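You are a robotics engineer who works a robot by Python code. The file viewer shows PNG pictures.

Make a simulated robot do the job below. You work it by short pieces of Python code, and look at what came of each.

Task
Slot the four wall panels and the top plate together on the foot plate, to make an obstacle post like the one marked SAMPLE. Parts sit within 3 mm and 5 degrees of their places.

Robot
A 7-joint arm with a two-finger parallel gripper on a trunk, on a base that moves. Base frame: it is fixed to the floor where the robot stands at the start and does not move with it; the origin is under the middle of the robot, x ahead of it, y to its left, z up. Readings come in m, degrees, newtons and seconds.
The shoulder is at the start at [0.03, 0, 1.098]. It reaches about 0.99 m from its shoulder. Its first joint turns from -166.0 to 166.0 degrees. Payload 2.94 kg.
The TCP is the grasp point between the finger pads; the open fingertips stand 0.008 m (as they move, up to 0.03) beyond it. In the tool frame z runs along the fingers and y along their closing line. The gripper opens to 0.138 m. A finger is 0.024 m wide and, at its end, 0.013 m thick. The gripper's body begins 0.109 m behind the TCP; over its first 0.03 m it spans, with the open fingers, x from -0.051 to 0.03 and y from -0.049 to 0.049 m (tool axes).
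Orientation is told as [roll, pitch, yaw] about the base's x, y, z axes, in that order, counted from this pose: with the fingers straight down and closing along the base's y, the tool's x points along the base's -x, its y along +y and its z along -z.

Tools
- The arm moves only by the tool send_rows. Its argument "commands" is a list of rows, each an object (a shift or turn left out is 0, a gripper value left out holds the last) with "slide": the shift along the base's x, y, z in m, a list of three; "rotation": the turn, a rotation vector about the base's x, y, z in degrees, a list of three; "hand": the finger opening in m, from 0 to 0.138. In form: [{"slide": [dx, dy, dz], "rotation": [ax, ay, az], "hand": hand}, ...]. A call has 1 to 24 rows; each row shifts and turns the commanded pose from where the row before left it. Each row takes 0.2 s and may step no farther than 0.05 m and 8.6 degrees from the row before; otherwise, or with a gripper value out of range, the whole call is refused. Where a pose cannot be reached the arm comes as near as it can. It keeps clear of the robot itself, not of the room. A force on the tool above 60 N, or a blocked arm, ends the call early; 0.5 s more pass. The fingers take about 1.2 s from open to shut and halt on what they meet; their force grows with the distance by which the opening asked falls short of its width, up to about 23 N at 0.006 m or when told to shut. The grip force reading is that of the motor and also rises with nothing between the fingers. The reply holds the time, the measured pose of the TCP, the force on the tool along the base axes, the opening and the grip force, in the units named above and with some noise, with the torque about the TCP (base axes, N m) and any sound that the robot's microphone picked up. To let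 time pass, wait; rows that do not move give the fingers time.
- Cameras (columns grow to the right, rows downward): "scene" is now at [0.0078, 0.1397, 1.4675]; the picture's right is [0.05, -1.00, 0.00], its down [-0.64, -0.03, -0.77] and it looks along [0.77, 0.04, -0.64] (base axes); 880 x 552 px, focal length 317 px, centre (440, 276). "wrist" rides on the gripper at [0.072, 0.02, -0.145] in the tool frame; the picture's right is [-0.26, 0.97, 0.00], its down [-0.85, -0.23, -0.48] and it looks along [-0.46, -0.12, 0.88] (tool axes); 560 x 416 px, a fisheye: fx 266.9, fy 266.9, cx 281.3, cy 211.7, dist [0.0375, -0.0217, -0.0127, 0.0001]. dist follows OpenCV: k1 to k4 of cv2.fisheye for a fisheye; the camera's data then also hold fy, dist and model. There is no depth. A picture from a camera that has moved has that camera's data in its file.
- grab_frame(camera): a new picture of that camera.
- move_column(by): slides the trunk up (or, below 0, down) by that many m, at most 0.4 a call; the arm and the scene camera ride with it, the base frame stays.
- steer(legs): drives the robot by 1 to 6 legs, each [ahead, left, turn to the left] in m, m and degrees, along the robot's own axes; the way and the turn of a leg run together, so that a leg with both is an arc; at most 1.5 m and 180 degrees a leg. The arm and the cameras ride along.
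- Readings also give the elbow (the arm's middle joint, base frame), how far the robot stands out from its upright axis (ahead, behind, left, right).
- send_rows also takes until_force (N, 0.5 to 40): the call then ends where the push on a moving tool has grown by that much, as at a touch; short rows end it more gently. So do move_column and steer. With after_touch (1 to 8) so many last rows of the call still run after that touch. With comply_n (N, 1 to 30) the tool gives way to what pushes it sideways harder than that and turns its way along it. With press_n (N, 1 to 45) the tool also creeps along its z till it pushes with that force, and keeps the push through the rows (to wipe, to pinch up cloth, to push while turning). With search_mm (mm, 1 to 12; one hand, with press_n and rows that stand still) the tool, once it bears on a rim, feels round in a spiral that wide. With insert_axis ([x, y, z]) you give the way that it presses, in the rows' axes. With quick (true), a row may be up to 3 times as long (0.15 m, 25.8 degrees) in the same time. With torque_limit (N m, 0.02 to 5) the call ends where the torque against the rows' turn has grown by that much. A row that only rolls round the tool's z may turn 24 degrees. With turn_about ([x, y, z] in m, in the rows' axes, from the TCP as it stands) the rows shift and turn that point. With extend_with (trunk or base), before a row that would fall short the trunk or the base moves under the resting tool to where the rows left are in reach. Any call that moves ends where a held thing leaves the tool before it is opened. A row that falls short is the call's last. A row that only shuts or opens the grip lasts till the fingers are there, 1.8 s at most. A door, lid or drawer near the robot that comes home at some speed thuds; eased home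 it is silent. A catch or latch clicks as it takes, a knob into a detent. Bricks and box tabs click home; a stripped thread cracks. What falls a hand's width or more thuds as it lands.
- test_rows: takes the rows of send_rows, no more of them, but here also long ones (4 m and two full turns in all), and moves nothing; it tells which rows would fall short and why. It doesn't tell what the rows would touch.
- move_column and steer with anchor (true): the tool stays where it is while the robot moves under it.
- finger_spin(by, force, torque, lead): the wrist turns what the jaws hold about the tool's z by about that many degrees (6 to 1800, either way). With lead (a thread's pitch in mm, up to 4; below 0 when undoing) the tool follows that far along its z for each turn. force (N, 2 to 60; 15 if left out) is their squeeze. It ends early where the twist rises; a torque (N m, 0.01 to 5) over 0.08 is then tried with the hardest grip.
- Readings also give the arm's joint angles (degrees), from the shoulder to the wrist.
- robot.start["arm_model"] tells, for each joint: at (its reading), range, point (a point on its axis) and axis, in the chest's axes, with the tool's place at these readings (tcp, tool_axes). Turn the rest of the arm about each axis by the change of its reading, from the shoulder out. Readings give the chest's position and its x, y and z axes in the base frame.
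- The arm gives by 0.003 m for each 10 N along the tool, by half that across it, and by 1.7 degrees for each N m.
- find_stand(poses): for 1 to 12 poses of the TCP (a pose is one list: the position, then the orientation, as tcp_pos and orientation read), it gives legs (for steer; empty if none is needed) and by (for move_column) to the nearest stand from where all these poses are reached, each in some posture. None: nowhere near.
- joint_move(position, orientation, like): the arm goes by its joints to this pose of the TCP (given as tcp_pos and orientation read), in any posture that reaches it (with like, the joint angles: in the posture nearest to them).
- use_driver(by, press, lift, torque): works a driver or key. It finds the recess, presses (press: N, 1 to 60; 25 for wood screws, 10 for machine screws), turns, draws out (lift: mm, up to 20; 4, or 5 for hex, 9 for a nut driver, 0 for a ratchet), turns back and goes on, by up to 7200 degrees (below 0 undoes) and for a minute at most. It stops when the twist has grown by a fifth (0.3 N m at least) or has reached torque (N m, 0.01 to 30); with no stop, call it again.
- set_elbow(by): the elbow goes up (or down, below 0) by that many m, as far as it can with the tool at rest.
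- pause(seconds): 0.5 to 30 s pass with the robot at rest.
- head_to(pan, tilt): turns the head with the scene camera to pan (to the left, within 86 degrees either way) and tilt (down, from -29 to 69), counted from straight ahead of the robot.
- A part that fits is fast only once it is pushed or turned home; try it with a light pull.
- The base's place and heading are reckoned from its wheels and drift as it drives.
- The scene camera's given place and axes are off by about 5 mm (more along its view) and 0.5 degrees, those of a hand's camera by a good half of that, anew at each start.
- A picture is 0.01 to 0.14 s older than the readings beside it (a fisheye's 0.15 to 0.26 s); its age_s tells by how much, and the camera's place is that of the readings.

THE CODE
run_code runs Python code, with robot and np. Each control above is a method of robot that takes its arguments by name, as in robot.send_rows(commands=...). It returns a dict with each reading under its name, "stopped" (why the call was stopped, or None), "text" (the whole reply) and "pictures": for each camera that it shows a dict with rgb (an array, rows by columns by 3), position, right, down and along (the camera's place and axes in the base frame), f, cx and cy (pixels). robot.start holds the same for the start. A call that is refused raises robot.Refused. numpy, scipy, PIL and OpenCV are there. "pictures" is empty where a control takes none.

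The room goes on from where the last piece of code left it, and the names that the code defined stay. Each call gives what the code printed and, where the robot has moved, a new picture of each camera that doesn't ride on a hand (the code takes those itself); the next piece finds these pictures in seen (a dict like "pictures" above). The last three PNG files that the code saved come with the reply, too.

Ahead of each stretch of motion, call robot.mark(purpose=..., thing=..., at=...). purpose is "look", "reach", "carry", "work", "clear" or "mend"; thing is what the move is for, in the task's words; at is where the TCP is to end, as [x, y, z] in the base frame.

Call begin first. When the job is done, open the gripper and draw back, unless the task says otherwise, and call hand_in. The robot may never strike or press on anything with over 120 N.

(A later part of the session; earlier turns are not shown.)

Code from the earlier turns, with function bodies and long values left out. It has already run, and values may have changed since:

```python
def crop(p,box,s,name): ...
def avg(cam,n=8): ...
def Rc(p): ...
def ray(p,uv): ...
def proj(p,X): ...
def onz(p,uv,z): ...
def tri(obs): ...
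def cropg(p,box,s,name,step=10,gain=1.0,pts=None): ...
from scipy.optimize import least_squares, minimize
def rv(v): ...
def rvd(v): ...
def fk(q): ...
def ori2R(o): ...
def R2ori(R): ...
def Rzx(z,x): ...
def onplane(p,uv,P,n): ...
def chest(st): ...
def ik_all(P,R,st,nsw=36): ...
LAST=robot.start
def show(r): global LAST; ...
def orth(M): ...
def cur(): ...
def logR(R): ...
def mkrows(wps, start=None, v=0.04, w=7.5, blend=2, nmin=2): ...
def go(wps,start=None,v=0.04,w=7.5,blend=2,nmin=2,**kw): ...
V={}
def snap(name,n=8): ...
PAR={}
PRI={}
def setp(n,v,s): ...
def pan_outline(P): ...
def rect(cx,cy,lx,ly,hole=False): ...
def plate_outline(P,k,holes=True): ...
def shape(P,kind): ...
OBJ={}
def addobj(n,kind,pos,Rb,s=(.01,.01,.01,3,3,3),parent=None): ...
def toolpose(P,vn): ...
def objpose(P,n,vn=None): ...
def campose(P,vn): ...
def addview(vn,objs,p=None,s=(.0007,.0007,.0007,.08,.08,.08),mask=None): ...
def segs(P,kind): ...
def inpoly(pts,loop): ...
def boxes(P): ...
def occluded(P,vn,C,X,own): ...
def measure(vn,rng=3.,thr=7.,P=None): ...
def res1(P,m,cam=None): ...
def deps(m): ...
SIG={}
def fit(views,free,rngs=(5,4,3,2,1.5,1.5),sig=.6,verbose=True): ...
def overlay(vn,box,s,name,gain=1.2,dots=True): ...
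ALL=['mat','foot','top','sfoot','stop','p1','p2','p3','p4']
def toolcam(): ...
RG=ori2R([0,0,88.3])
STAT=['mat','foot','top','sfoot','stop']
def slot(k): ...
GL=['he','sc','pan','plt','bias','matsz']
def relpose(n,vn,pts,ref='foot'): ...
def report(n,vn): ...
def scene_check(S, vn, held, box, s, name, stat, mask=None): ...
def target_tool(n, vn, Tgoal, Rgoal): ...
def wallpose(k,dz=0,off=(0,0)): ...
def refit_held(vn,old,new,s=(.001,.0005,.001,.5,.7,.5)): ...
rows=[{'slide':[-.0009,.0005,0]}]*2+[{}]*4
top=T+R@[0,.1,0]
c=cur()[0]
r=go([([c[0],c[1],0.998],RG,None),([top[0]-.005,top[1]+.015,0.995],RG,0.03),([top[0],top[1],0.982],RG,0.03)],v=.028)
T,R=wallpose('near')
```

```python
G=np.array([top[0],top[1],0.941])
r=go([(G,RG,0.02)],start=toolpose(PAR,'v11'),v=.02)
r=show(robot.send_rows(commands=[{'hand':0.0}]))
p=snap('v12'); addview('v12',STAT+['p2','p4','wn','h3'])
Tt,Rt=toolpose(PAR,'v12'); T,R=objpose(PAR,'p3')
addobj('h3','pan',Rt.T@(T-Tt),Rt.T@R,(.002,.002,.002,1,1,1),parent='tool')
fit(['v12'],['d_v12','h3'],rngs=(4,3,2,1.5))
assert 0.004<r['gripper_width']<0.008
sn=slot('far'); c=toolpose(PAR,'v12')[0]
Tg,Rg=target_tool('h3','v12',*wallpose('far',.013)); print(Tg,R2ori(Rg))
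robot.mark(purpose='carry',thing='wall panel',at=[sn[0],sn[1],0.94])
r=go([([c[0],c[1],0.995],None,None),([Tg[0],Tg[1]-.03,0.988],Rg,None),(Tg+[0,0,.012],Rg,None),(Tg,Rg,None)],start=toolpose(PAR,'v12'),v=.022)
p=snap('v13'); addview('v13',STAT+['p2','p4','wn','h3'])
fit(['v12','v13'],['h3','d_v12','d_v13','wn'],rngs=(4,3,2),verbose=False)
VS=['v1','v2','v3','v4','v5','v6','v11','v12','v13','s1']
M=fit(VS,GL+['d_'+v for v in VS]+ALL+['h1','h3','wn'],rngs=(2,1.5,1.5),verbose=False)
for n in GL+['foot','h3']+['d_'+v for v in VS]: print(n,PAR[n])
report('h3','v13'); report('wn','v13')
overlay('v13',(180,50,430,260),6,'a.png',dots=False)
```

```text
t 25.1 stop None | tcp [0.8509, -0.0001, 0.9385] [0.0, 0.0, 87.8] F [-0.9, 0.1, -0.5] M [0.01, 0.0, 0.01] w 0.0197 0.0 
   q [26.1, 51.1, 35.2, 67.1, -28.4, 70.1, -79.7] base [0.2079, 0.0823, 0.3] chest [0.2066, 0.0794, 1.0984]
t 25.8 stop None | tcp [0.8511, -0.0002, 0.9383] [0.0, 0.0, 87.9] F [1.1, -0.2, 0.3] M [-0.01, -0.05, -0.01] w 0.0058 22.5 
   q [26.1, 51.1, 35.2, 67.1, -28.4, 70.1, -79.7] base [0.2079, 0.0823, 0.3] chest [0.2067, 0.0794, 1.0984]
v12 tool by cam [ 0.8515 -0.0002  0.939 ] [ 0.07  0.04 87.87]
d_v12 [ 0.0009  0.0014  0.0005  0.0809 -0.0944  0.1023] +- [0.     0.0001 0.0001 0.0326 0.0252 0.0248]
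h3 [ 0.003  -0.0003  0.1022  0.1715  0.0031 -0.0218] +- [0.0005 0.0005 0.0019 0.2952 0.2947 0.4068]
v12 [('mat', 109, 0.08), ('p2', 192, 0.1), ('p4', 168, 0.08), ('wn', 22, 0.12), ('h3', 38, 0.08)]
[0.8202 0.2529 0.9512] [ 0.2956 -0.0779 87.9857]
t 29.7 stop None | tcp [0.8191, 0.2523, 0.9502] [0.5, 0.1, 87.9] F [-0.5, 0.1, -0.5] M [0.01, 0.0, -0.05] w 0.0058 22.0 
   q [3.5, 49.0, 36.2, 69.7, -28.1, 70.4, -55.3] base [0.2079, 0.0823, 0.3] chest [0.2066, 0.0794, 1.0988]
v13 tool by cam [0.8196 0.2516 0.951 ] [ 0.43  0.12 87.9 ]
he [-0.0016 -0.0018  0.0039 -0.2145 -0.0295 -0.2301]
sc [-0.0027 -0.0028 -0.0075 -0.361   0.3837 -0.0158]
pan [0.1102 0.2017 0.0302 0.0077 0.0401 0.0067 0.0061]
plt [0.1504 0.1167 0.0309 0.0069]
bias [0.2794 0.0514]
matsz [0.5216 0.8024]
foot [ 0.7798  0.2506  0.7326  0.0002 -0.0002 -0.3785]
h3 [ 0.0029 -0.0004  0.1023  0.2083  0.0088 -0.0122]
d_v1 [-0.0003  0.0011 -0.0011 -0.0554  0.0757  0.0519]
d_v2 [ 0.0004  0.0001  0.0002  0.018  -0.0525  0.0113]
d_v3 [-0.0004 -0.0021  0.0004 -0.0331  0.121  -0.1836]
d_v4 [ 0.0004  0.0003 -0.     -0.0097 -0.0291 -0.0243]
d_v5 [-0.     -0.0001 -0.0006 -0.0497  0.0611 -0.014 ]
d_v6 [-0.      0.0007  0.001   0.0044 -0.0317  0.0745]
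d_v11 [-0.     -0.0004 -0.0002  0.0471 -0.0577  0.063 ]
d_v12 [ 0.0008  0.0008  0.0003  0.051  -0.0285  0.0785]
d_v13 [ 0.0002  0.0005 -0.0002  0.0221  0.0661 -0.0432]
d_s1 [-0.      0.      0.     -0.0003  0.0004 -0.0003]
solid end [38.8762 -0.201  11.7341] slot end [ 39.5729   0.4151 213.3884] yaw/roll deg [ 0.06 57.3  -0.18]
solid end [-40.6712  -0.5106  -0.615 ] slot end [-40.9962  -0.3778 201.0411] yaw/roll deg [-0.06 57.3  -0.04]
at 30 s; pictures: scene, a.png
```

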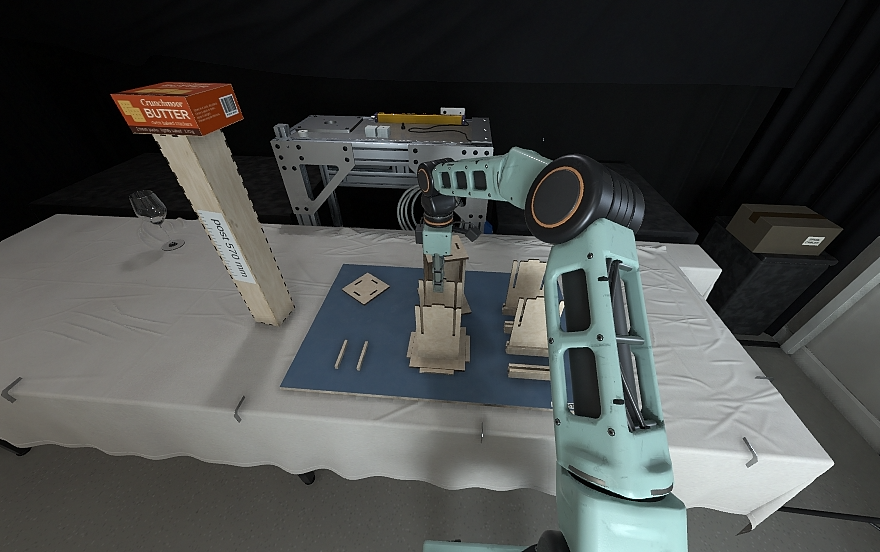

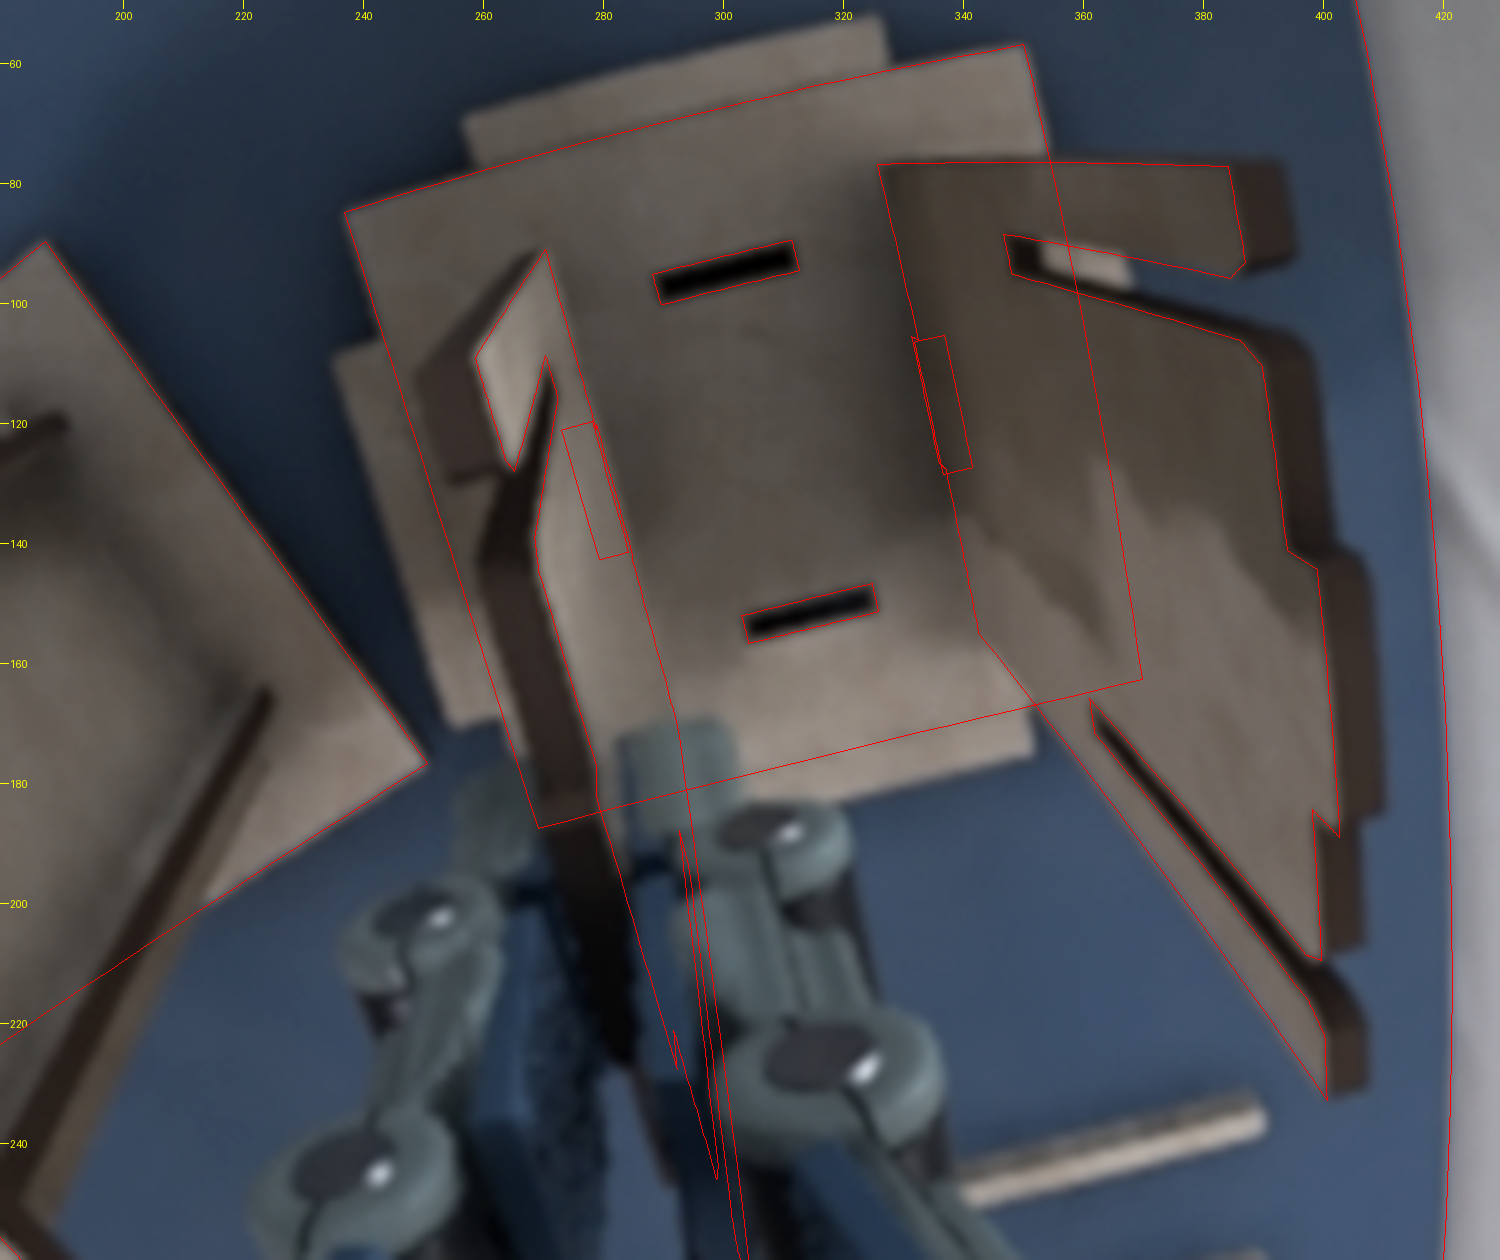

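```python
robot.mark(purpose='work',thing='wall panel',at=[0.8205,0.252,0.938])
rows=[{'slide':[.0012,0,-.0015]},{'slide':[.0005,0,-.0015]}]+[{'slide':[0,0,-.002]}]*5
r=show(robot.send_rows(commands=rows,until_force=3))
p=snap('v14'); addview('v14',V['v13']['objs'])
refit_held('v14','h3','h3b'); report('h3b','v14')
```

```text
t 31.4 stop None | tcp [0.8198, 0.2527, 0.9378] [0.4, 0.0, 87.9] F [0.2, -1.3, 2.5] M [0.06, 0.02, 0.04] w 0.0058 22.3 
   q [3.4, 49.8, 35.8, 70.2, -28.5, 69.1, -55.1] base [0.2079, 0.0823, 0.3] chest [0.2065, 0.0793, 1.0989]
v14 tool by cam [0.8193 0.252  0.9373] [ 0.55 -0.06 87.97]
h3b [ 0.1615  0.0463 -0.0211] [ 0.0398  0.0364 -0.0334]
solid end [39.8778  0.4767 -0.4413] slot end [ 40.0576   0.9597 201.2144] yaw/roll deg [-0.02 57.3  -0.14]
at 31 s; pictures: scene
```

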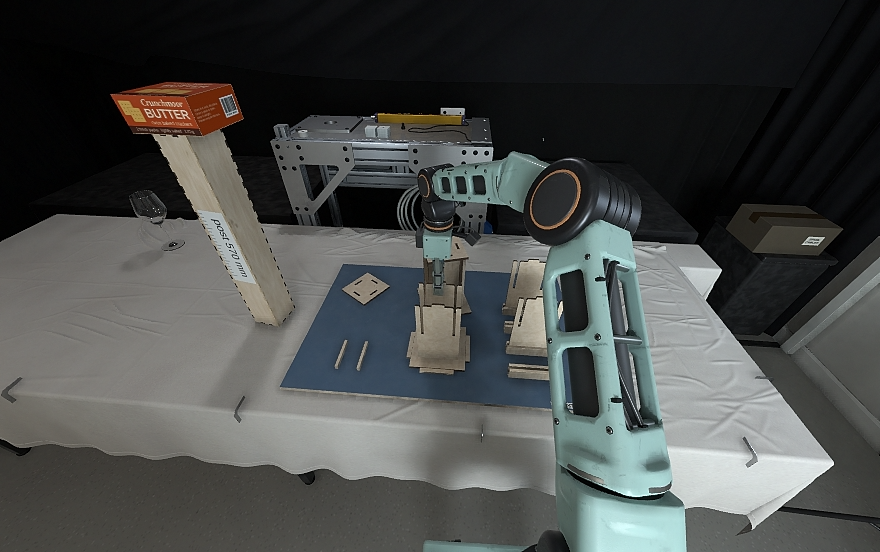

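```python
def obstacles(extra=()):
    B=[(n,)+b for n,b in zip(['rack1','rack2','rack3','rack4'],boxes(PAR)[:4])]
    T,R=objpose(PAR,'sfoot'); B.append(('sample',T+[0,0,.108],R,np.array([.06,.06,.11])))
    B.append(('table',np.array([.97,.4,.625]),rvd([0,0,-1.8]),np.array([.42,1.05,.102])))
    T,R=objpose(PAR,'foot'); B.append(('sticks',T+R@[-.048,.245,.003],R,np.array([.05,.04,.008])))
    B.append(('footplate',T,R,np.array([.09,.09,.003])))
    B.append(('tallpost',T+R@[.10,.545,.28],R,np.array([.06,.06,.29])))
    B.append(('butter',T+R@[.10,.545,.59],R,np.array([.10,.11,.05])))
    for n in extra:
        T,R=objpose(PAR,n); B.append((n,T,R,np.array([.055,.109,.003])))
    return B
def boxpts(lo,hi,d=.012):
    g=[np.linspace(a,b,max(2,int((b-a)/d)+1)) for a,b in zip(lo,hi)]; return np.array(np.meshgrid(*g)).reshape(3,-1).T
def handpts(w):
    zt=np.interp(w,[0,.05,.11,.138],[.030,.031,.021,.009]); h=w/2
    P=[boxpts((-.03,-.049,-.17),(.03,.049,-.109)),boxpts((-.053,-.025,-.165),(-.03,.025,-.109)),boxpts((.03,-.005,-.18),(.097,.045,-.135)),boxpts((-.04,-.04,-.31),(.04,.04,-.17),.02)]
    for s in (1,-1):
        P+=[boxpts((-.012,h,zt-.03),(.012,h+.013,zt))*[1,s,1],boxpts((-.016,h,zt-.085),(.016,h+.024,zt-.03))*[1,s,1]]
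        P+=[np.linspace([x,s*(h+y),zt-.08],[x,s*(.025+y),-.115],6) for x in(-.012,.012) for y in (0,.018)]
    return np.vstack(P)
def clear(T,R,w,B,held=None,elbow=None):
    P=handpts(w)
    if held is not None: P=np.vstack([P,held])
    X=P@R.T+T; out={}
    for n,Tb,Rb,hs in B:
        d=np.abs((X-Tb)@Rb)-hs; dd=(np.linalg.norm(np.maximum(d,0),axis=1)+np.minimum(d.max(1),0)).min()
        if elbow is not None:
            d=np.abs((np.linspace(T-R[:,2]*.272,elbow,12)-Tb)@Rb)-hs; dd=min(dd,np.linalg.norm(np.maximum(d,0),axis=1).min()-.055)
        out[n]=dd
    n=min(out,key=out.get); return n,round(out[n],3)
def fkw(q,c=None,Rb=np.eye(3)):
    c=np.array(LAST['chest position']) if c is None else c; T,R,pts=fk(q); return c+Rb@T,Rb@R,c+Rb@pts[3]
robot.mark(purpose='clear',thing='wall panel',at=[0.82,0.252,1.0])
r=show(robot.send_rows(commands=[{'hand':0.024}]))
T,R=wallpose('far'); addobj('wf','pan',T,R,(.001,.001,.001,.3,1.5,1))
ST=(0.2066,0.0794,0,1.0985)
T,R=objpose(PAR,'p2'); print(T,R[:,2])
RH=Rzx(R[:,2]*[1,1,0],[0,0,-1]); GH=T+[0,0,.008]-RH[:,2]*.005; PRE=GH-RH[:,2]*.045+[0,0,.015]
for a in ik_all(PRE,RH,ST):
    if 0<=a[1]<=60 and a[2][5]<0 and abs(a[2][2])<90: print(round(a[0]),a[1],a[2].round(0),a[3])
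qa=[a for a in ik_all([.82,.252,1.0],RG,ST) if a[1]==20 and a[2][5]>0 and abs(a[2][2])<90][0][2]
qb=[a for a in ik_all(PRE,RH,ST) if a[1]==30 and a[2][5]<0 and abs(a[2][2])<90][0][2]
B=obstacles(['wn','wf','p2','p4'])
for s in np.linspace(0,1,13):
    q=qa+s*(qb-qa); T,R,e=fkw(q); print(q.round(0),T,R2ori(R).round(0),clear(T,R,.024+s*.108,B,elbow=e))
```

```text
t 32.2 stop None | tcp [0.8204, 0.2516, 0.937] [0.5, 0.0, 87.9] F [-0.3, 0.3, 0.2] M [-0.03, 0.0, -0.02] w 0.0239 0.2 
   q [3.4, 49.8, 35.8, 70.3, -28.5, 68.9, -55.1] base [0.2079, 0.0823, 0.3] chest [0.2067, 0.0794, 1.0988]
[0.7764 0.     0.837 ] [ 0.9995 -0.0321 -0.0003]
0 0.0 [  18.   70.   -0.  136.  -17. -115.   -7.] [ 0.5701 -0.0262  1.1901]
4 10.0 [  27.   70.    7.  136.  -25. -111.  -17.] [ 0.5502 -0.0775  1.1868]
8 20.0 [  37.   72.   14.  136.  -31. -107.  -26.] [ 0.5244 -0.1251  1.1769]
11 30.0 [  46.   75.   21.  136.  -36. -102.  -34.] [ 0.4933 -0.1676  1.1608]
11 40.0 [ 54.  79.  27. 136. -41. -96. -41.] [ 0.4579 -0.2037  1.139 ]
11 50.0 [ 63.  83.  32. 136. -45. -89. -48.] [ 0.4194 -0.2324  1.112 ]
11 60.0 [ 70.  88.  37. 136. -48. -83. -54.] [ 0.3788 -0.2526  1.0808]
[ -1.  44.  28.  66. -20.  74. -61.] [0.82   0.252  1.0002] [ 0. -0. 88.] ('wf', np.float64(0.026))
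[  3.  47.  28.  72. -21.  60. -58.] [0.8538 0.231  0.9423] [-6. -4. 84.] ('wf', np.float64(0.002))
[  7.  49.  27.  78. -23.  45. -56.] [0.8782 0.2093 0.8903] [-11.  -8.  81.] ('sample', np.float64(-0.008))
[ 11.  52.  26.  84. -24.  30. -54.] [0.8933 0.1883 0.8454] [-16. -14.  78.] ('sample', np.float64(-0.017))
[ 15.  54.  26.  89. -25.  16. -52.] [0.8995 0.1689 0.8089] [-20. -20.  75.] ('sample', np.float64(0.001))
[ 18.  57.  25.  95. -27.   1. -49.] [0.8976 0.1515 0.7817] [-24. -27.  72.] ('p2', np.float64(-0.003))
[ 22.  60.  25. 101. -28. -14. -47.] [0.8888 0.1356 0.7647] [-28. -34.  70.] ('table', np.float64(-0.008))
[ 26.  62.  24. 107. -30. -28. -45.] [0.874  0.1203 0.7584] [-32. -43.  67.] ('table', np.float64(-0.014))
[ 30.  65.  23. 113. -31. -43. -43.] [0.8542 0.1041 0.7625] [-35. -52.  64.] ('rack1', np.float64(-0.012))
[ 34.  67.  23. 118. -32. -58. -40.] [0.8297 0.0853 0.7763] [-38. -61.  60.] ('rack1', np.float64(-0.007))
[ 38.  70.  22. 124. -34. -72. -38.] [0.8007 0.0626 0.7986] [-42. -70.  56.] ('p2', np.float64(-0.002))
[ 42.  72.  22. 130. -35. -87. -36.] [0.7666 0.0347 0.8274] [-45. -80.  52.] ('p2', np.float64(-0.003))
[  46.   75.   21.  136.  -36. -102.  -34.] [0.7264 0.0016 0.8602] [-20. -90.  18.] ('table', np.float64(0.036))
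at 32 s; pictures: scene
```

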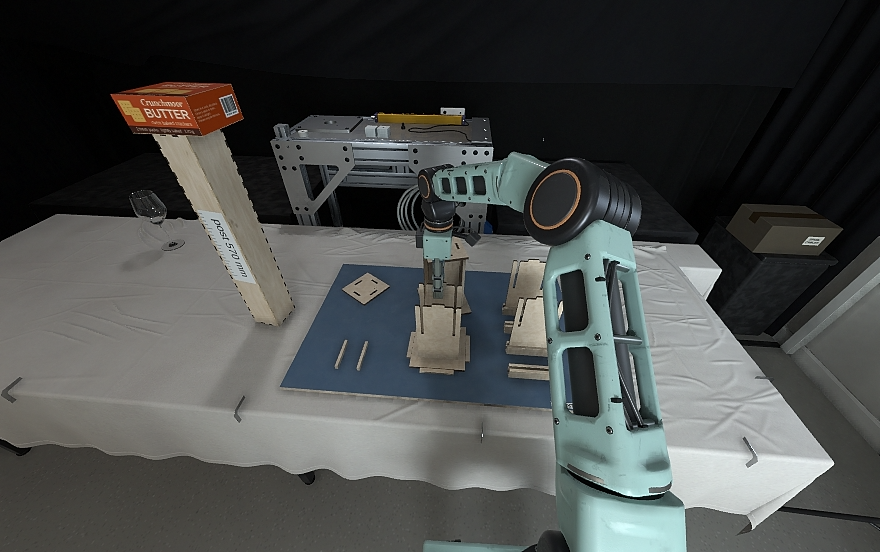

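```python
def swivel(q):
    _,_,pts=fk(q); S=pts[1];u=pts[5]-S;u/=np.linalg.norm(u); up=np.array([0,0,1.])-u*u[2]; up/=np.linalg.norm(up); e=pts[3]-S
    return np.degrees(np.arctan2(e@np.cross(u,up),e@up))
def arm4(P,qw,sw,q0):
    f=lambda x:np.r_[(fkw(np.r_[x,qw])[0]-P)*1000,swivel(np.r_[x,qw])-sw]
    return np.r_[least_squares(f,q0[:4]).x,qw]
qn=np.array(LAST['joint angles']); print(swivel(qn))
qb=[a for a in ik_all(PRE,RH,ST) if a[1]==30 and a[2][5]<0 and abs(a[2][2])<90][0][2]
qa=[a for a in ik_all([.82,.252,1.0],RG,ST,72) if a[1]==25 and a[2][5]>0 and abs(a[2][2])<90][0][2]
from scipy.interpolate import PchipInterpolator
path=PchipInterpolator([0,.3,.6,.8,1],np.array([[.82,.252,1.0],[.79,.14,1.005],[.745,.04,.985],[.727,.008,.935],PRE]))
wps=[([.8204,.252,.995],RG,None)]; q=qa
for s in np.linspace(0,1,17)[1:]:
    q=arm4(path(s),qa[4:]+s*(qb-qa)[4:],25+5*s,q); T,R,e=fkw(q); w=.024 if s<.2 else .132
    print(q.round(0),T,R2ori(R).round(0),clear(T,R,w,B,elbow=e),clear(T,R,.024,B,elbow=e)); wps.append((T,R,None if s<.2 else .132))
wps[-1]=(PRE,RH,.132)
rows=mkrows(wps,v=.035,w=8.3); print(len(rows))
print(robot.test_rows(commands=rows[:24])['text'])
```

```text
27.003257294239045
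[ 11.  40.  40.  78. -26.  64. -56.] [0.8149 0.2277 1.0025] [-5. -4. 87.] ('wf', np.float64(0.027)) ('wf', np.float64(0.027))
[ 21.  35.  46.  89. -26.  53. -55.] [0.8092 0.2038 1.004 ] [-11.  -8.  85.] ('wf', np.float64(0.028)) ('wf', np.float64(0.028))
[ 32.  32.  52.  99. -27.  42. -53.] [0.8028 0.1805 1.0047] [-16. -13.  83.] ('wf', np.float64(0.032)) ('wf', np.float64(0.032))
[ 43.  30.  58. 108. -28.  31. -52.] [0.7959 0.1578 1.005 ] [-21. -18.  81.] ('wn', np.float64(0.027)) ('wf', np.float64(0.039))
[ 54.  29.  63. 116. -28.  20. -50.] [0.7884 0.1356 1.005 ] [-26. -23.  79.] ('wn', np.float64(0.031)) ('wf', np.float64(0.052))
[ 63.  28.  67. 123. -29.   9. -49.] [0.7795 0.1125 1.0034] [-31. -29.  77.] ('wn', np.float64(0.042)) ('p2', np.float64(0.066))
[ 70.  29.  68. 129. -30.  -2. -47.] [0.7692 0.0892 1.    ] [-35. -35.  74.] ('wn', np.float64(0.056)) ('p2', np.float64(0.045))
[ 74.  30.  66. 135. -31. -13. -46.] [0.7589 0.0675 0.9951] [-38. -41.  71.] ('wn', np.float64(0.069)) ('p2', np.float64(0.027))
[ 75.  32.  62. 139. -31. -24. -44.] [0.7496 0.0489 0.989 ] [-41. -48.  68.] ('p2', np.float64(0.058)) ('p2', np.float64(0.017))
[ 74.  35.  56. 143. -32. -35. -43.] [0.7421 0.0347 0.9816] [-43. -55.  65.] ('p2', np.float64(0.047)) ('p2', np.float64(0.017))
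[ 71.  39.  49. 145. -33. -46. -41.] [0.7347 0.0223 0.9681] [-43. -62.  60.] ('p2', np.float64(0.03)) ('p2', np.float64(0.011))
[ 67.  44.  42. 146. -34. -57. -40.] [0.7289 0.0125 0.9502] [-41. -68.  53.] ('p2', np.float64(0.019)) ('p2', np.float64(0.01))
[ 62.  51.  35. 146. -34. -69. -38.] [0.7269 0.0073 0.9312] [-37. -74.  46.] ('p2', np.float64(0.021)) ('p2', np.float64(0.01))
[ 56.  58.  30. 144. -35. -80. -37.] [0.7267 0.0044 0.9102] [-32. -80.  37.] ('p2', np.float64(0.026)) ('p2', np.float64(0.012))
[ 51.  66.  25. 141. -36. -91. -35.] [0.7265 0.0024 0.8863] [-25. -85.  27.] ('p2', np.float64(0.032)) ('p2', np.float64(0.014))
[  46.   75.   21.  136.  -36. -102.  -34.] [0.7265 0.0016 0.86  ] [-13. -90.  11.] ('table', np.float64(0.036)) ('p2', np.float64(0.017))
18
every row is in reach
at 32 s; pictures: scene
```

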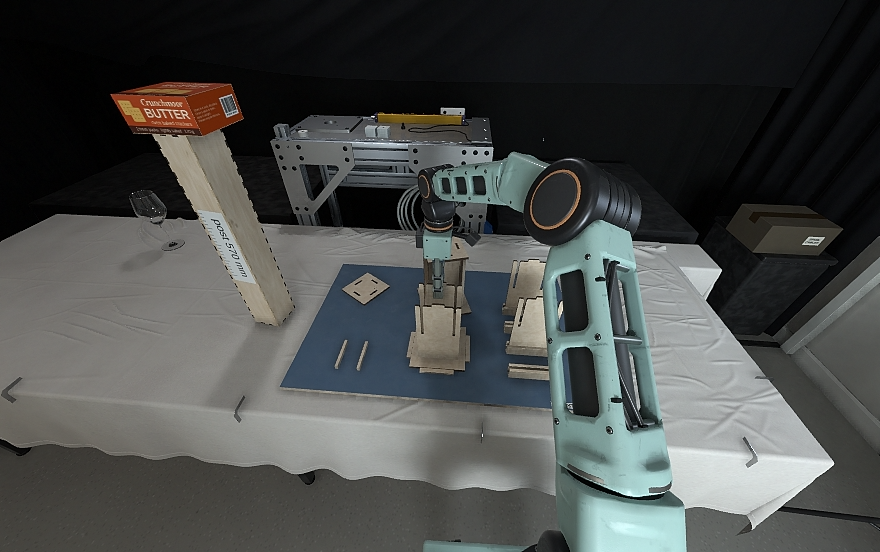

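```python
robot.mark(purpose='reach',thing='wall panel',at=GH.tolist())
w1=[wps[0]]+[(a[0]+[0,0,.005],a[1],.132 if i>=1 else None) for i,a in enumerate(wps[1:10])]
r=go(w1,v=.03,w=7.5); print(r['text'])
p=snap('v15'); print(swivel(r['joint angles']))
cropg(p,(0,0,560,416),2,'a.png',step=20)
rows=mkrows(wps[10:],v=.03,w=7.5); print(robot.test_rows(commands=rows)['text'])
```

```text
t 35.3 stop None | tcp [0.7495, 0.0486, 0.9947] [-40.7, -47.7, 68.1] F [0.4, -0.2, 1.4] M [0.0, -0.01, 0.0] w 0.1319 0.0 
   q [83.8, 41.2, 73.9, 139.2, -7.8, -19.0, -73.0] base [0.2079, 0.0823, 0.3] chest [0.2082, 0.0797, 1.0978]
time: 35.3
tcp_pos: [0.7495, 0.0486, 0.9947]
orientation: [-40.7, -47.7, 68.1]
force: [0.4, -0.2, 1.4]
moment: [0.0, -0.01, 0.0]
gripper_width: 0.1319
grasp_force: 0.0
joint angles: [83.8, 41.2, 73.9, 139.2, -7.8, -19.0, -73.0]
elbow: [0.2967, -0.1594, 1.3599]
joints allow a turn about the tool's z of: [350.0, -160.0]
trunk travel left (down, up): [-0.318, 0.135]
robot x, y, heading: [0.2079, 0.0823, 0.3]
stands out: [0.595, 0.283, 0.283, 0.314]
chest position: [0.2082, 0.0797, 1.0978]
chest axes: [[1.0, 0.0014, 0.0], [-0.0014, 1.0, 0.0003], [0.0, -0.0003, 1.0]]
head pan, tilt: [3.1, 39.7]
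v15 tool by cam [0.7498 0.0479 0.9957] [-40.59 -47.7   67.84]
39.56572390586042
every row is in reach
at 35 s; pictures: scene, a.png
```

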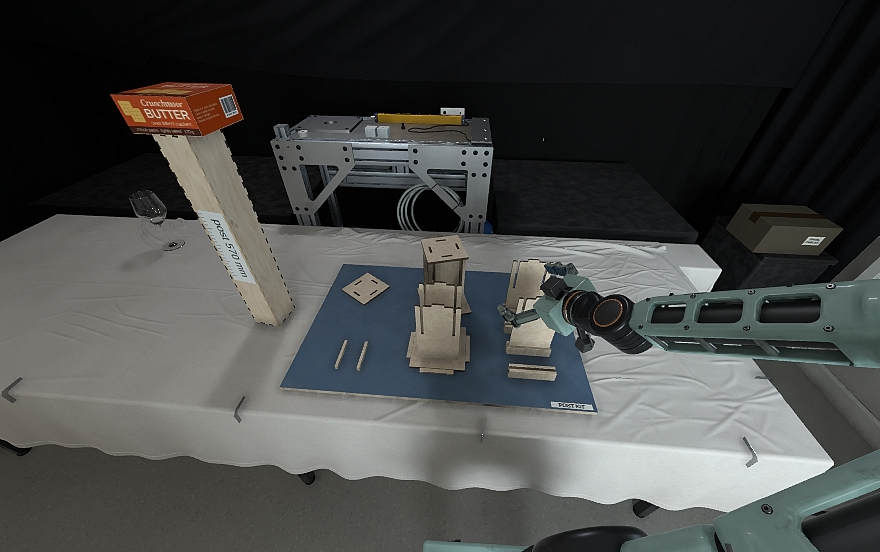

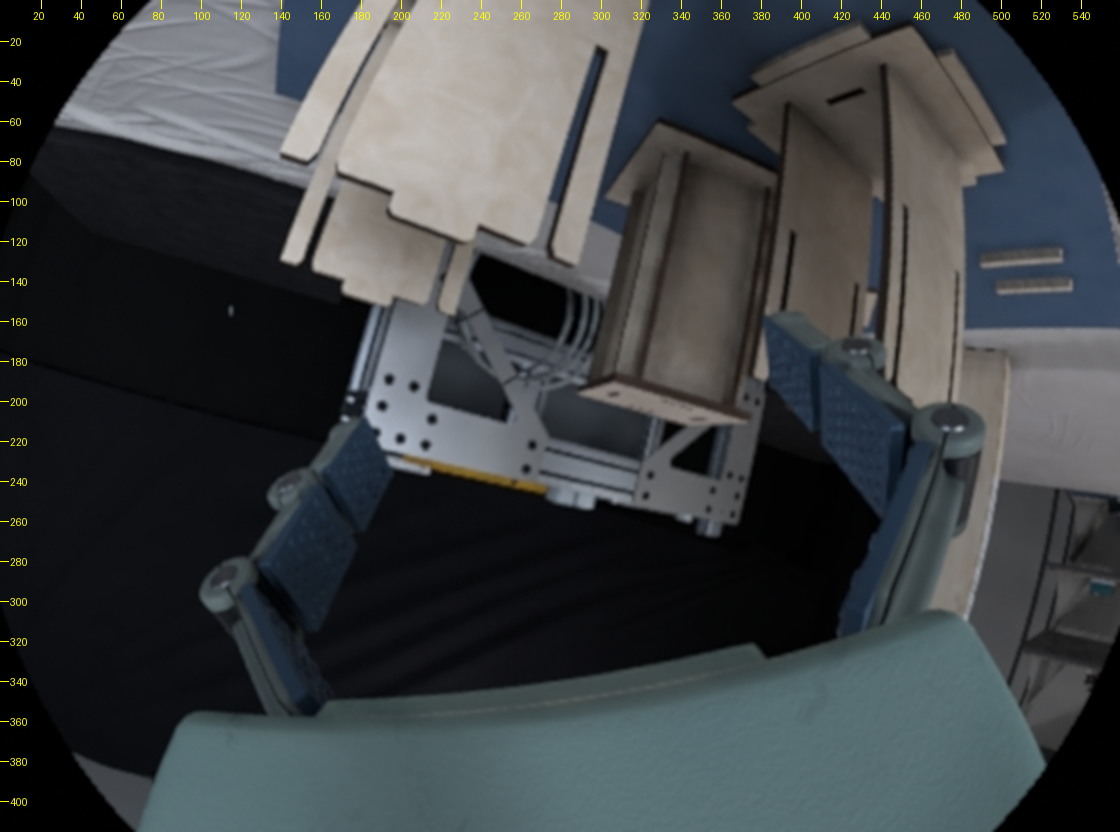

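```python
OB2=STAT+['p2','p4','wn','wf']
addview('v15',OB2,s=[.001]*3+[.12]*3)
fit(['v15'],['d_v15'],rngs=(6,4,3,2))
r=go(wps[10:],v=.025,w=7); print(r['elbow'])
p=snap('v16'); addview('v16',OB2,s=[.001]*3+[.12]*3)
fit(['v16'],['d_v16'],rngs=(7,5,3,2))
VS=['v1','v2','v3','v4','v5','v6','v11','v12','v13','v15','v16','s1']
OBS=ALL+['h1','h3','wn','wf']
M=fit(VS,GL+['d_'+v for v in VS]+OBS,rngs=(3,2,1.5,1.5),verbose=False)
for n in GL+['foot','p2']+['d_'+v for v in VS]: print(n,PAR[n],SIG[n])
report('wn','v16');report('wf','v16')
overlay('v16',(0,0,560,416),3,'a.png',dots=False)
```

```text
d_v15 [-0.0027  0.0022 -0.0012 -0.7053  0.1951  0.7146] +- [0.0001 0.0001 0.0001 0.0177 0.0287 0.0247]
v15 [('mat', 46, 0.06), ('foot', 35, 0.1), ('top', 4, 0.23), ('sfoot', 37, 0.12), ('stop', 98, 0.25), ('p2', 202, 0.12), ('p4', 99, 0.26), ('wn', 105, 0.13), ('wf', 84, 0.41)]
t 37.5 stop None | tcp [0.7252, 0.0046, 0.8584] [101.2, -89.8, -103.3] F [0.2, -0.8, 0.2] M [0.01, 0.02, 0.04] w 0.1319 0.1 
   q [88.0, 104.7, 45.2, 136.0, -52.6, -64.4, -71.0] base [0.2079, 0.0823, 0.3] chest [0.2082, 0.0799, 1.0976]
[0.2735, -0.2642, 0.9825]
v16 tool by cam [0.7245 0.0044 0.8593] [ 114.55  -89.91 -116.51]
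d_v16 [-0.0023  0.0023 -0.0037  0.1446 -0.015   0.0945] +- [0.0001 0.0001 0.0002 0.0352 0.0524 0.0462]
v16 [('mat', 19, 0.17), ('foot', 5, 0.5), ('sfoot', 17, 0.23), ('stop', 6, 0.49), ('p2', 158, 0.17), ('p4', 1, 0.29), ('wn', 89, 0.4), ('wf', 108, 0.34)]
he [-0.0007 -0.0018  0.0021 -0.2858 -0.055  -0.2128] [0.0004 0.0003 0.0006 0.0401 0.0355 0.0579]
sc [-0.0023 -0.0044 -0.0089 -0.3777  0.4131  0.0326] [0.0012 0.0012 0.0011 0.0711 0.0763 0.0562]
pan [0.1104 0.2031 0.0301 0.0078 0.0401 0.0066 0.0061] [0.0002 0.001  0.0002 0.0001 0.0001 0.0001 0.0001]
plt [0.1504 0.1167 0.0309 0.0069] [0.0002 0.0002 0.0003 0.0001]
bias [0.2849 0.0435] [0.0258 0.0333]
matsz [0.521  0.8023] [0.0008 0.0012]
foot [ 0.7796  0.2499  0.7346  0.0001 -0.0002 -0.4312] [0.0004 0.0005 0.0006 0.01   0.01   0.0975]
p2 [ 0.7761 -0.0007  0.8378  0.0138  0.0954 -0.4176] [0.0004 0.0004 0.0006 0.0478 0.0664 0.0736]
d_v1 [ 0.      0.0004 -0.0013 -0.1051  0.0921  0.0091] [0.0005 0.0005 0.0005 0.0575 0.0615 0.0449]
d_v2 [ 0.0006 -0.0001  0.0001  0.0231 -0.0742 -0.0265] [0.0003 0.0003 0.0003 0.0447 0.0481 0.0403]
d_v3 [-0.0005 -0.0021  0.0004 -0.0138  0.0829 -0.2311] [0.0003 0.0003 0.0003 0.0394 0.0397 0.0364]
d_v4 [ 0.0003  0.0004 -0.      0.007  -0.0758 -0.07  ] [0.0003 0.0003 0.0003 0.0401 0.0383 0.0374]
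d_v5 [ 0.0002 -0.0001 -0.0005 -0.0451  0.0381 -0.0369] [0.0003 0.0004 0.0003 0.0456 0.0441 0.044 ]
d_v6 [ 0.0002  0.0007  0.0011  0.0084 -0.0546  0.0529] [0.0003 0.0004 0.0003 0.0453 0.0444 0.044 ]
d_v11 [ 0.     -0.0006 -0.0004  0.0644 -0.0654  0.0204] [0.0003 0.0003 0.0003 0.0427 0.0395 0.0389]
d_v12 [ 0.0008  0.0007  0.0001  0.0594 -0.0367  0.042 ] [0.0003 0.0003 0.0003 0.0431 0.0384 0.0379]
d_v13 [ 0.0006  0.0004 -0.0001  0.0282  0.0555 -0.0673] [0.0003 0.0003 0.0003 0.0433 0.0405 0.0399]
d_v15 [-0.0013  0.0023  0.0002 -0.7001  0.1675  0.6101] [0.0004 0.0003 0.0004 0.0512 0.0484 0.0495]
d_v16 [-0.0007  0.0012 -0.0013  0.1126 -0.0385  0.1264] [0.0006 0.0004 0.0006 0.067  0.0642 0.0716]
d_s1 [ 0.      0.      0.     -0.0003  0.0004 -0.0004] [0.0002 0.0002 0.0002 0.02   0.02   0.02  ]
solid end [-40.5725  -0.4452  -2.495 ] slot end [-40.822   -0.4134 200.585 ] yaw/roll deg [-0.04 57.3  -0.01]
solid end [40.1929  0.7917 -2.0891] slot end [ 39.8497   0.7769 200.9907] yaw/roll deg [ 0.06 57.3   0.  ]
at 37 s; pictures: scene, a.png
```

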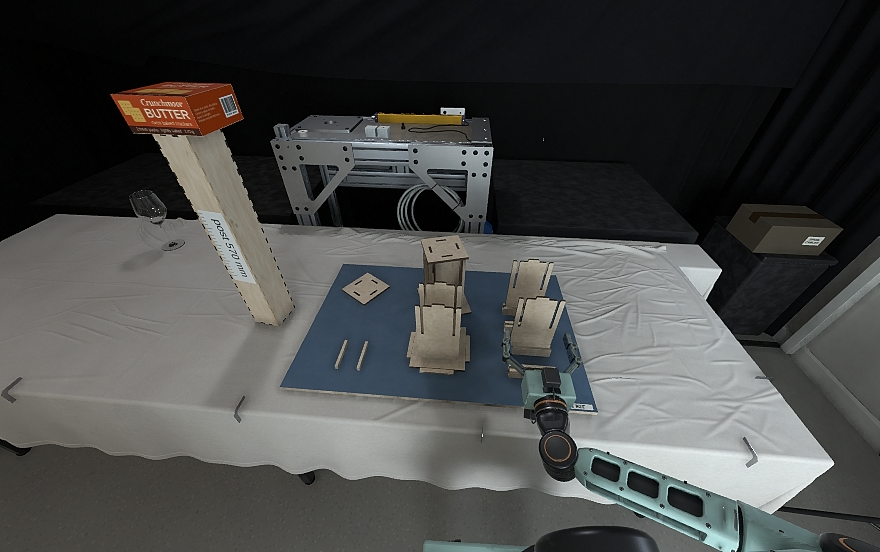

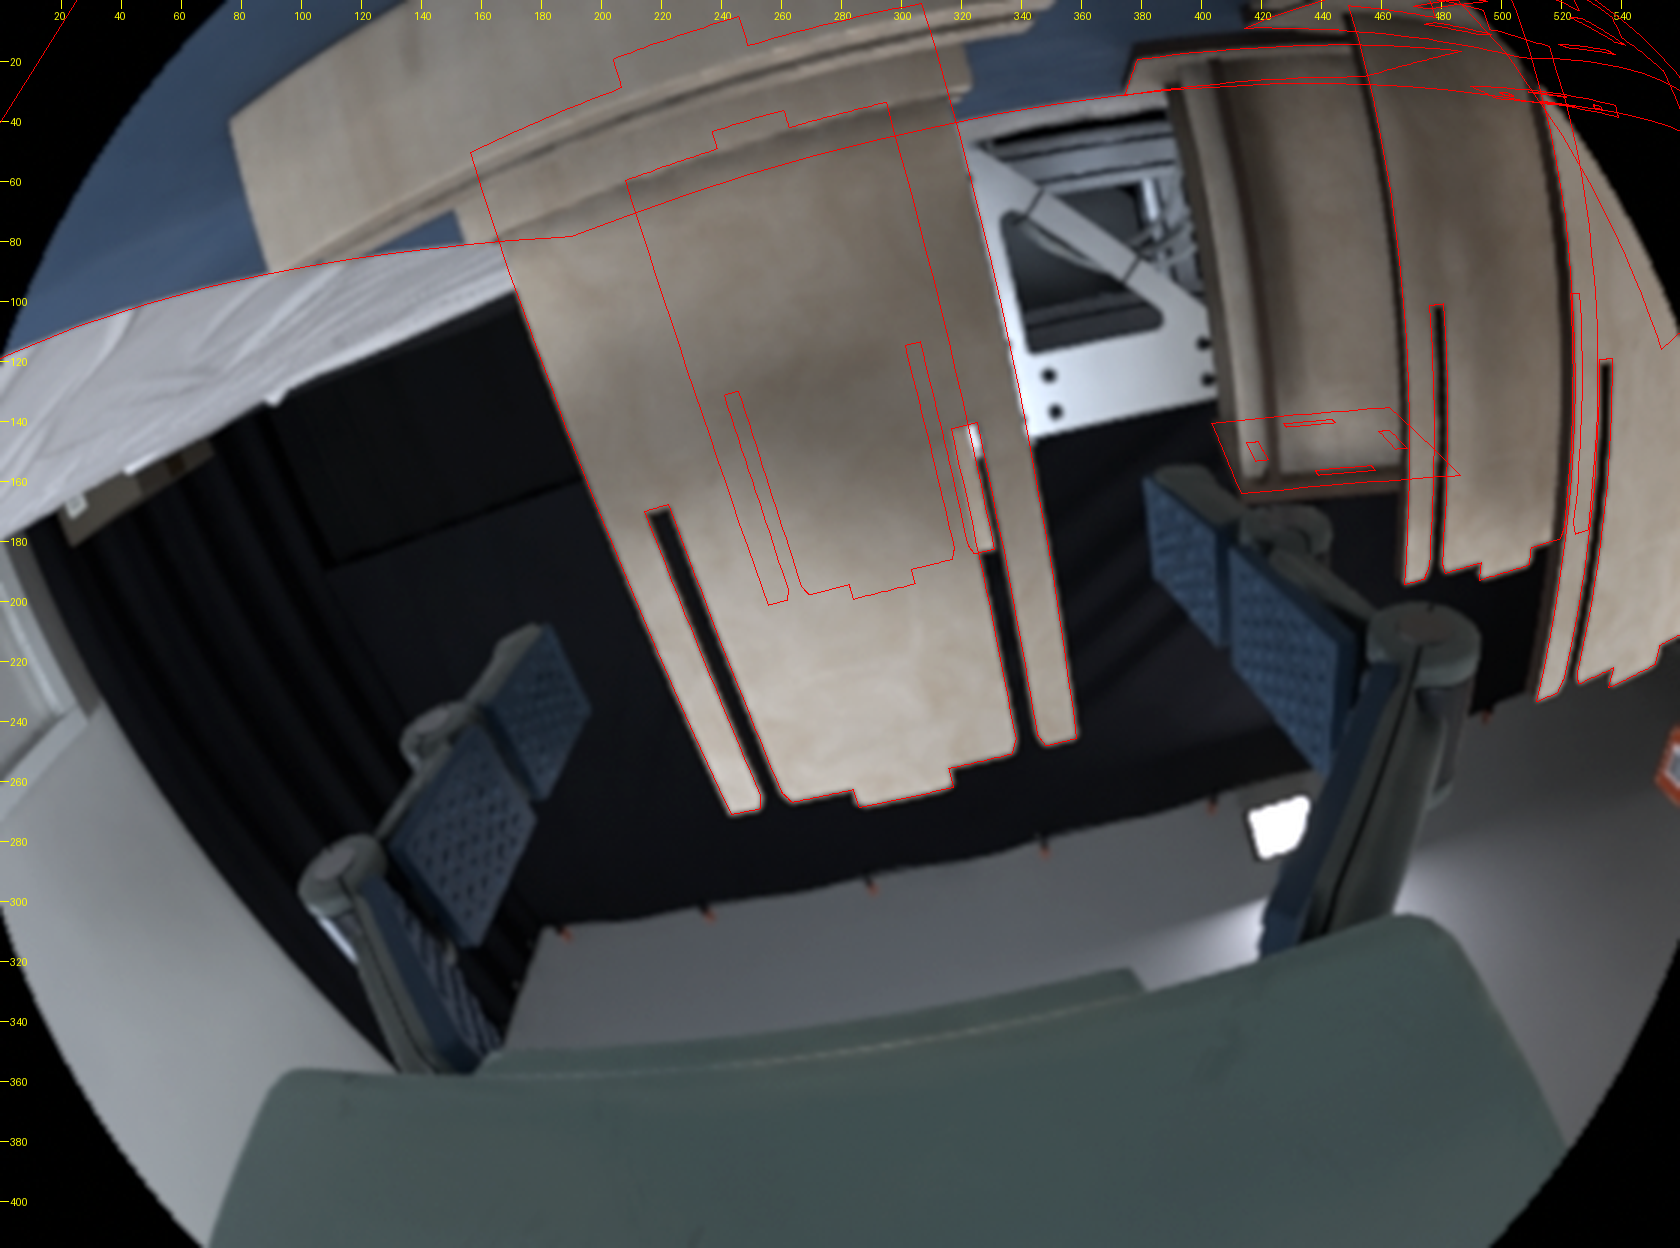

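```python
p=snap('v16b'); addview('v16b',OB2,s=[.001]*3+[.12]*3); print(p['age_s'],np.abs(p['fl']-V['v16']['fl']).mean())
PAR['d_v16b'][:]=PAR['d_v16']; fit(['v16b'],['d_v16b'],rngs=(2,1.5,1.5))
PRI['d_v15'][1][:]=[.002]*3+[.5]*3; PRI['d_v16'][1][:]=[.0015]*3+[.25]*3
for n in ('wn','wf'): PRI[n][1][:3]=.004
M=fit(VS,GL+['d_'+v for v in VS]+OBS,rngs=(2,1.5,1.5),verbose=False)
for n in GL+['foot','p2','mat','d_v15','d_v16']: print(n,PAR[n],SIG[n])
report('wn','v16');report('wf','v16')
Tt,Rt=toolpose(PAR,'v16'); T,R=objpose(PAR,'p2'); print(Rt.T@(T-Tt)); print(Rt.T@R)
RH=Rzx(R[:,2],-R[:,1]); GH=T+[0,0,.007]-RH[:,2]*.005; print(GH,logR(RH@Rt.T),clear(GH,RH,.132,obstacles()))
```

```text
v16b tool by cam [0.7245 0.0044 0.8593] [ 114.55  -89.91 -116.51]
0.199 1.0324791094322345
d_v16b [-0.0007  0.0012 -0.0013  0.1174 -0.036   0.1215] +- [0.0001 0.0001 0.0001 0.0298 0.049  0.0412]
v16b [('mat', 18, 0.08), ('foot', 5, 0.22), ('sfoot', 16, 0.05), ('stop', 6, 0.16), ('p2', 157, 0.14), ('p4', 6, 0.03), ('wn', 89, 0.15), ('wf', 107, 0.08)]
he [-0.0007 -0.0017  0.0024 -0.2386 -0.0498 -0.1668] [0.0005 0.0004 0.0008 0.0421 0.0373 0.0824]
sc [-0.0025 -0.0039 -0.0082 -0.3618  0.4356  0.0256] [0.0013 0.0013 0.0012 0.0712 0.0881 0.0663]
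pan [0.1103 0.2017 0.0301 0.0077 0.0401 0.0066 0.0061] [0.0002 0.0008 0.0002 0.0001 0.0001 0.0001 0.0001]
plt [0.1503 0.1167 0.0309 0.0069] [0.0002 0.0002 0.0003 0.0001]
bias [0.2869 0.0429] [0.0257 0.0334]
matsz [0.521  0.8018] [0.0008 0.0012]
foot [ 0.7797  0.2497  0.7344  0.0001 -0.0004 -0.4378] [0.0005 0.0006 0.0008 0.01   0.01   0.1128]
p2 [ 0.7761 -0.0008  0.8384 -0.0087  0.0801 -0.422 ] [0.0004 0.0005 0.0008 0.0482 0.0668 0.0926]
mat [ 0.8798  0.2462  0.7293 -0.0009  0.0007 -0.4383] [0.0006 0.0007 0.0008 0.0098 0.0099 0.0807]
d_v15 [-0.0016  0.0023  0.0001 -0.7664  0.1743  0.7202] [0.0006 0.0004 0.0005 0.0726 0.0559 0.0614]
d_v16 [-0.0011  0.0013 -0.0015  0.0783 -0.045   0.1746] [0.0008 0.0005 0.0008 0.0931 0.0748 0.0994]
solid end [-40.6392  -0.4177  -1.105 ] slot end [-40.9236  -0.362  200.6258] yaw/roll deg [-0.06 57.3  -0.02]
solid end [40.124   0.8867 -0.831 ] slot end [ 39.4591   0.6412 200.8987] yaw/roll deg [ 0.02 57.3   0.07]
[ 0.0191 -0.0049  0.0525]
[[ 0.004  -1.      0.0028]
 [ 1.      0.004  -0.0012]
 [ 0.0011  0.0028  1.    ]]
[ 0.7711 -0.0006  0.8454] [-0.2256  0.1684 -0.0653] ('table', np.float64(0.022))
at 37 s; pictures: none, as the robot has not moved
```

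```python
LS=[.002]*3+[.4]*3
r=go([(GH,RH,.126)],start=toolpose(PAR,'v16'),v=.018)
r=show(robot.send_rows(commands=[{'hand':0.10}])); print(r['elbow'])
p=snap('v17'); addview('v17',STAT+['p4','wn','wf','h2'],s=LS)
Tt,Rt=toolpose(PAR,'v17'); T,R=objpose(PAR,'p2')
addobj('h2','pan',Rt.T@(T-Tt),Rt.T@R,(.003,.003,.003,1.5,1.5,1.5),parent='tool')
fit(['v17'],['d_v17','h2'],rngs=(7,5,3,2,1.5))
print(rvd(PAR['h2'][3:])@OBJ['h2']['Rb'])
overlay('v17',(0,0,560,416),3,'a.png',dots=False)
```

```text
t 38.7 stop None | tcp [0.773, -0.0048, 0.8476] [-55.6, -89.9, 53.6] F [-0.4, 0.2, 0.2] M [-0.02, -0.08, -0.05] w 0.1258 0.1 
   q [80.7, 102.9, 48.9, 128.4, -48.8, -64.0, -66.3] base [0.2079, 0.0823, 0.3] chest [0.2077, 0.081, 1.0973]
t 39.4 stop None | tcp [0.773, -0.0047, 0.8478] [-56.0, -89.8, 54.1] F [0.5, -0.8, -0.5] M [0.0, 0.02, -0.04] w 0.1098 19.8 
   q [80.7, 102.9, 48.8, 128.4, -48.9, -64.1, -66.2] base [0.2079, 0.0823, 0.3] chest [0.2071, 0.08, 1.0984]
[0.318, -0.2581, 0.9985]
v17 tool by cam [ 0.7728 -0.0049  0.8482] [-56.3  -89.87  54.44]
d_v17 [ 0.0001  0.0011 -0.0021 -0.1451  0.0835  0.2726] +- [0.0004 0.0003 0.0008 0.1427 0.1312 0.1125]
h2 [0.0067 0.0003 0.0052 0.4898 0.7515 0.0553] +- [0.0002 0.0001 0.0002 0.2757 0.136  0.0817]
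v17 [('mat', 2, 0.23), ('foot', 3, 0.25), ('sfoot', 15, 0.06), ('stop', 7, 0.19), ('wn', 3, 0.56), ('wf', 95, 0.13), ('h2', 150, 0.12)]
[[-0.0031 -0.9999  0.0129]
 [ 1.     -0.0032 -0.0092]
 [ 0.0093  0.0129  0.9999]]
at 39 s; pictures: scene, a.png
```

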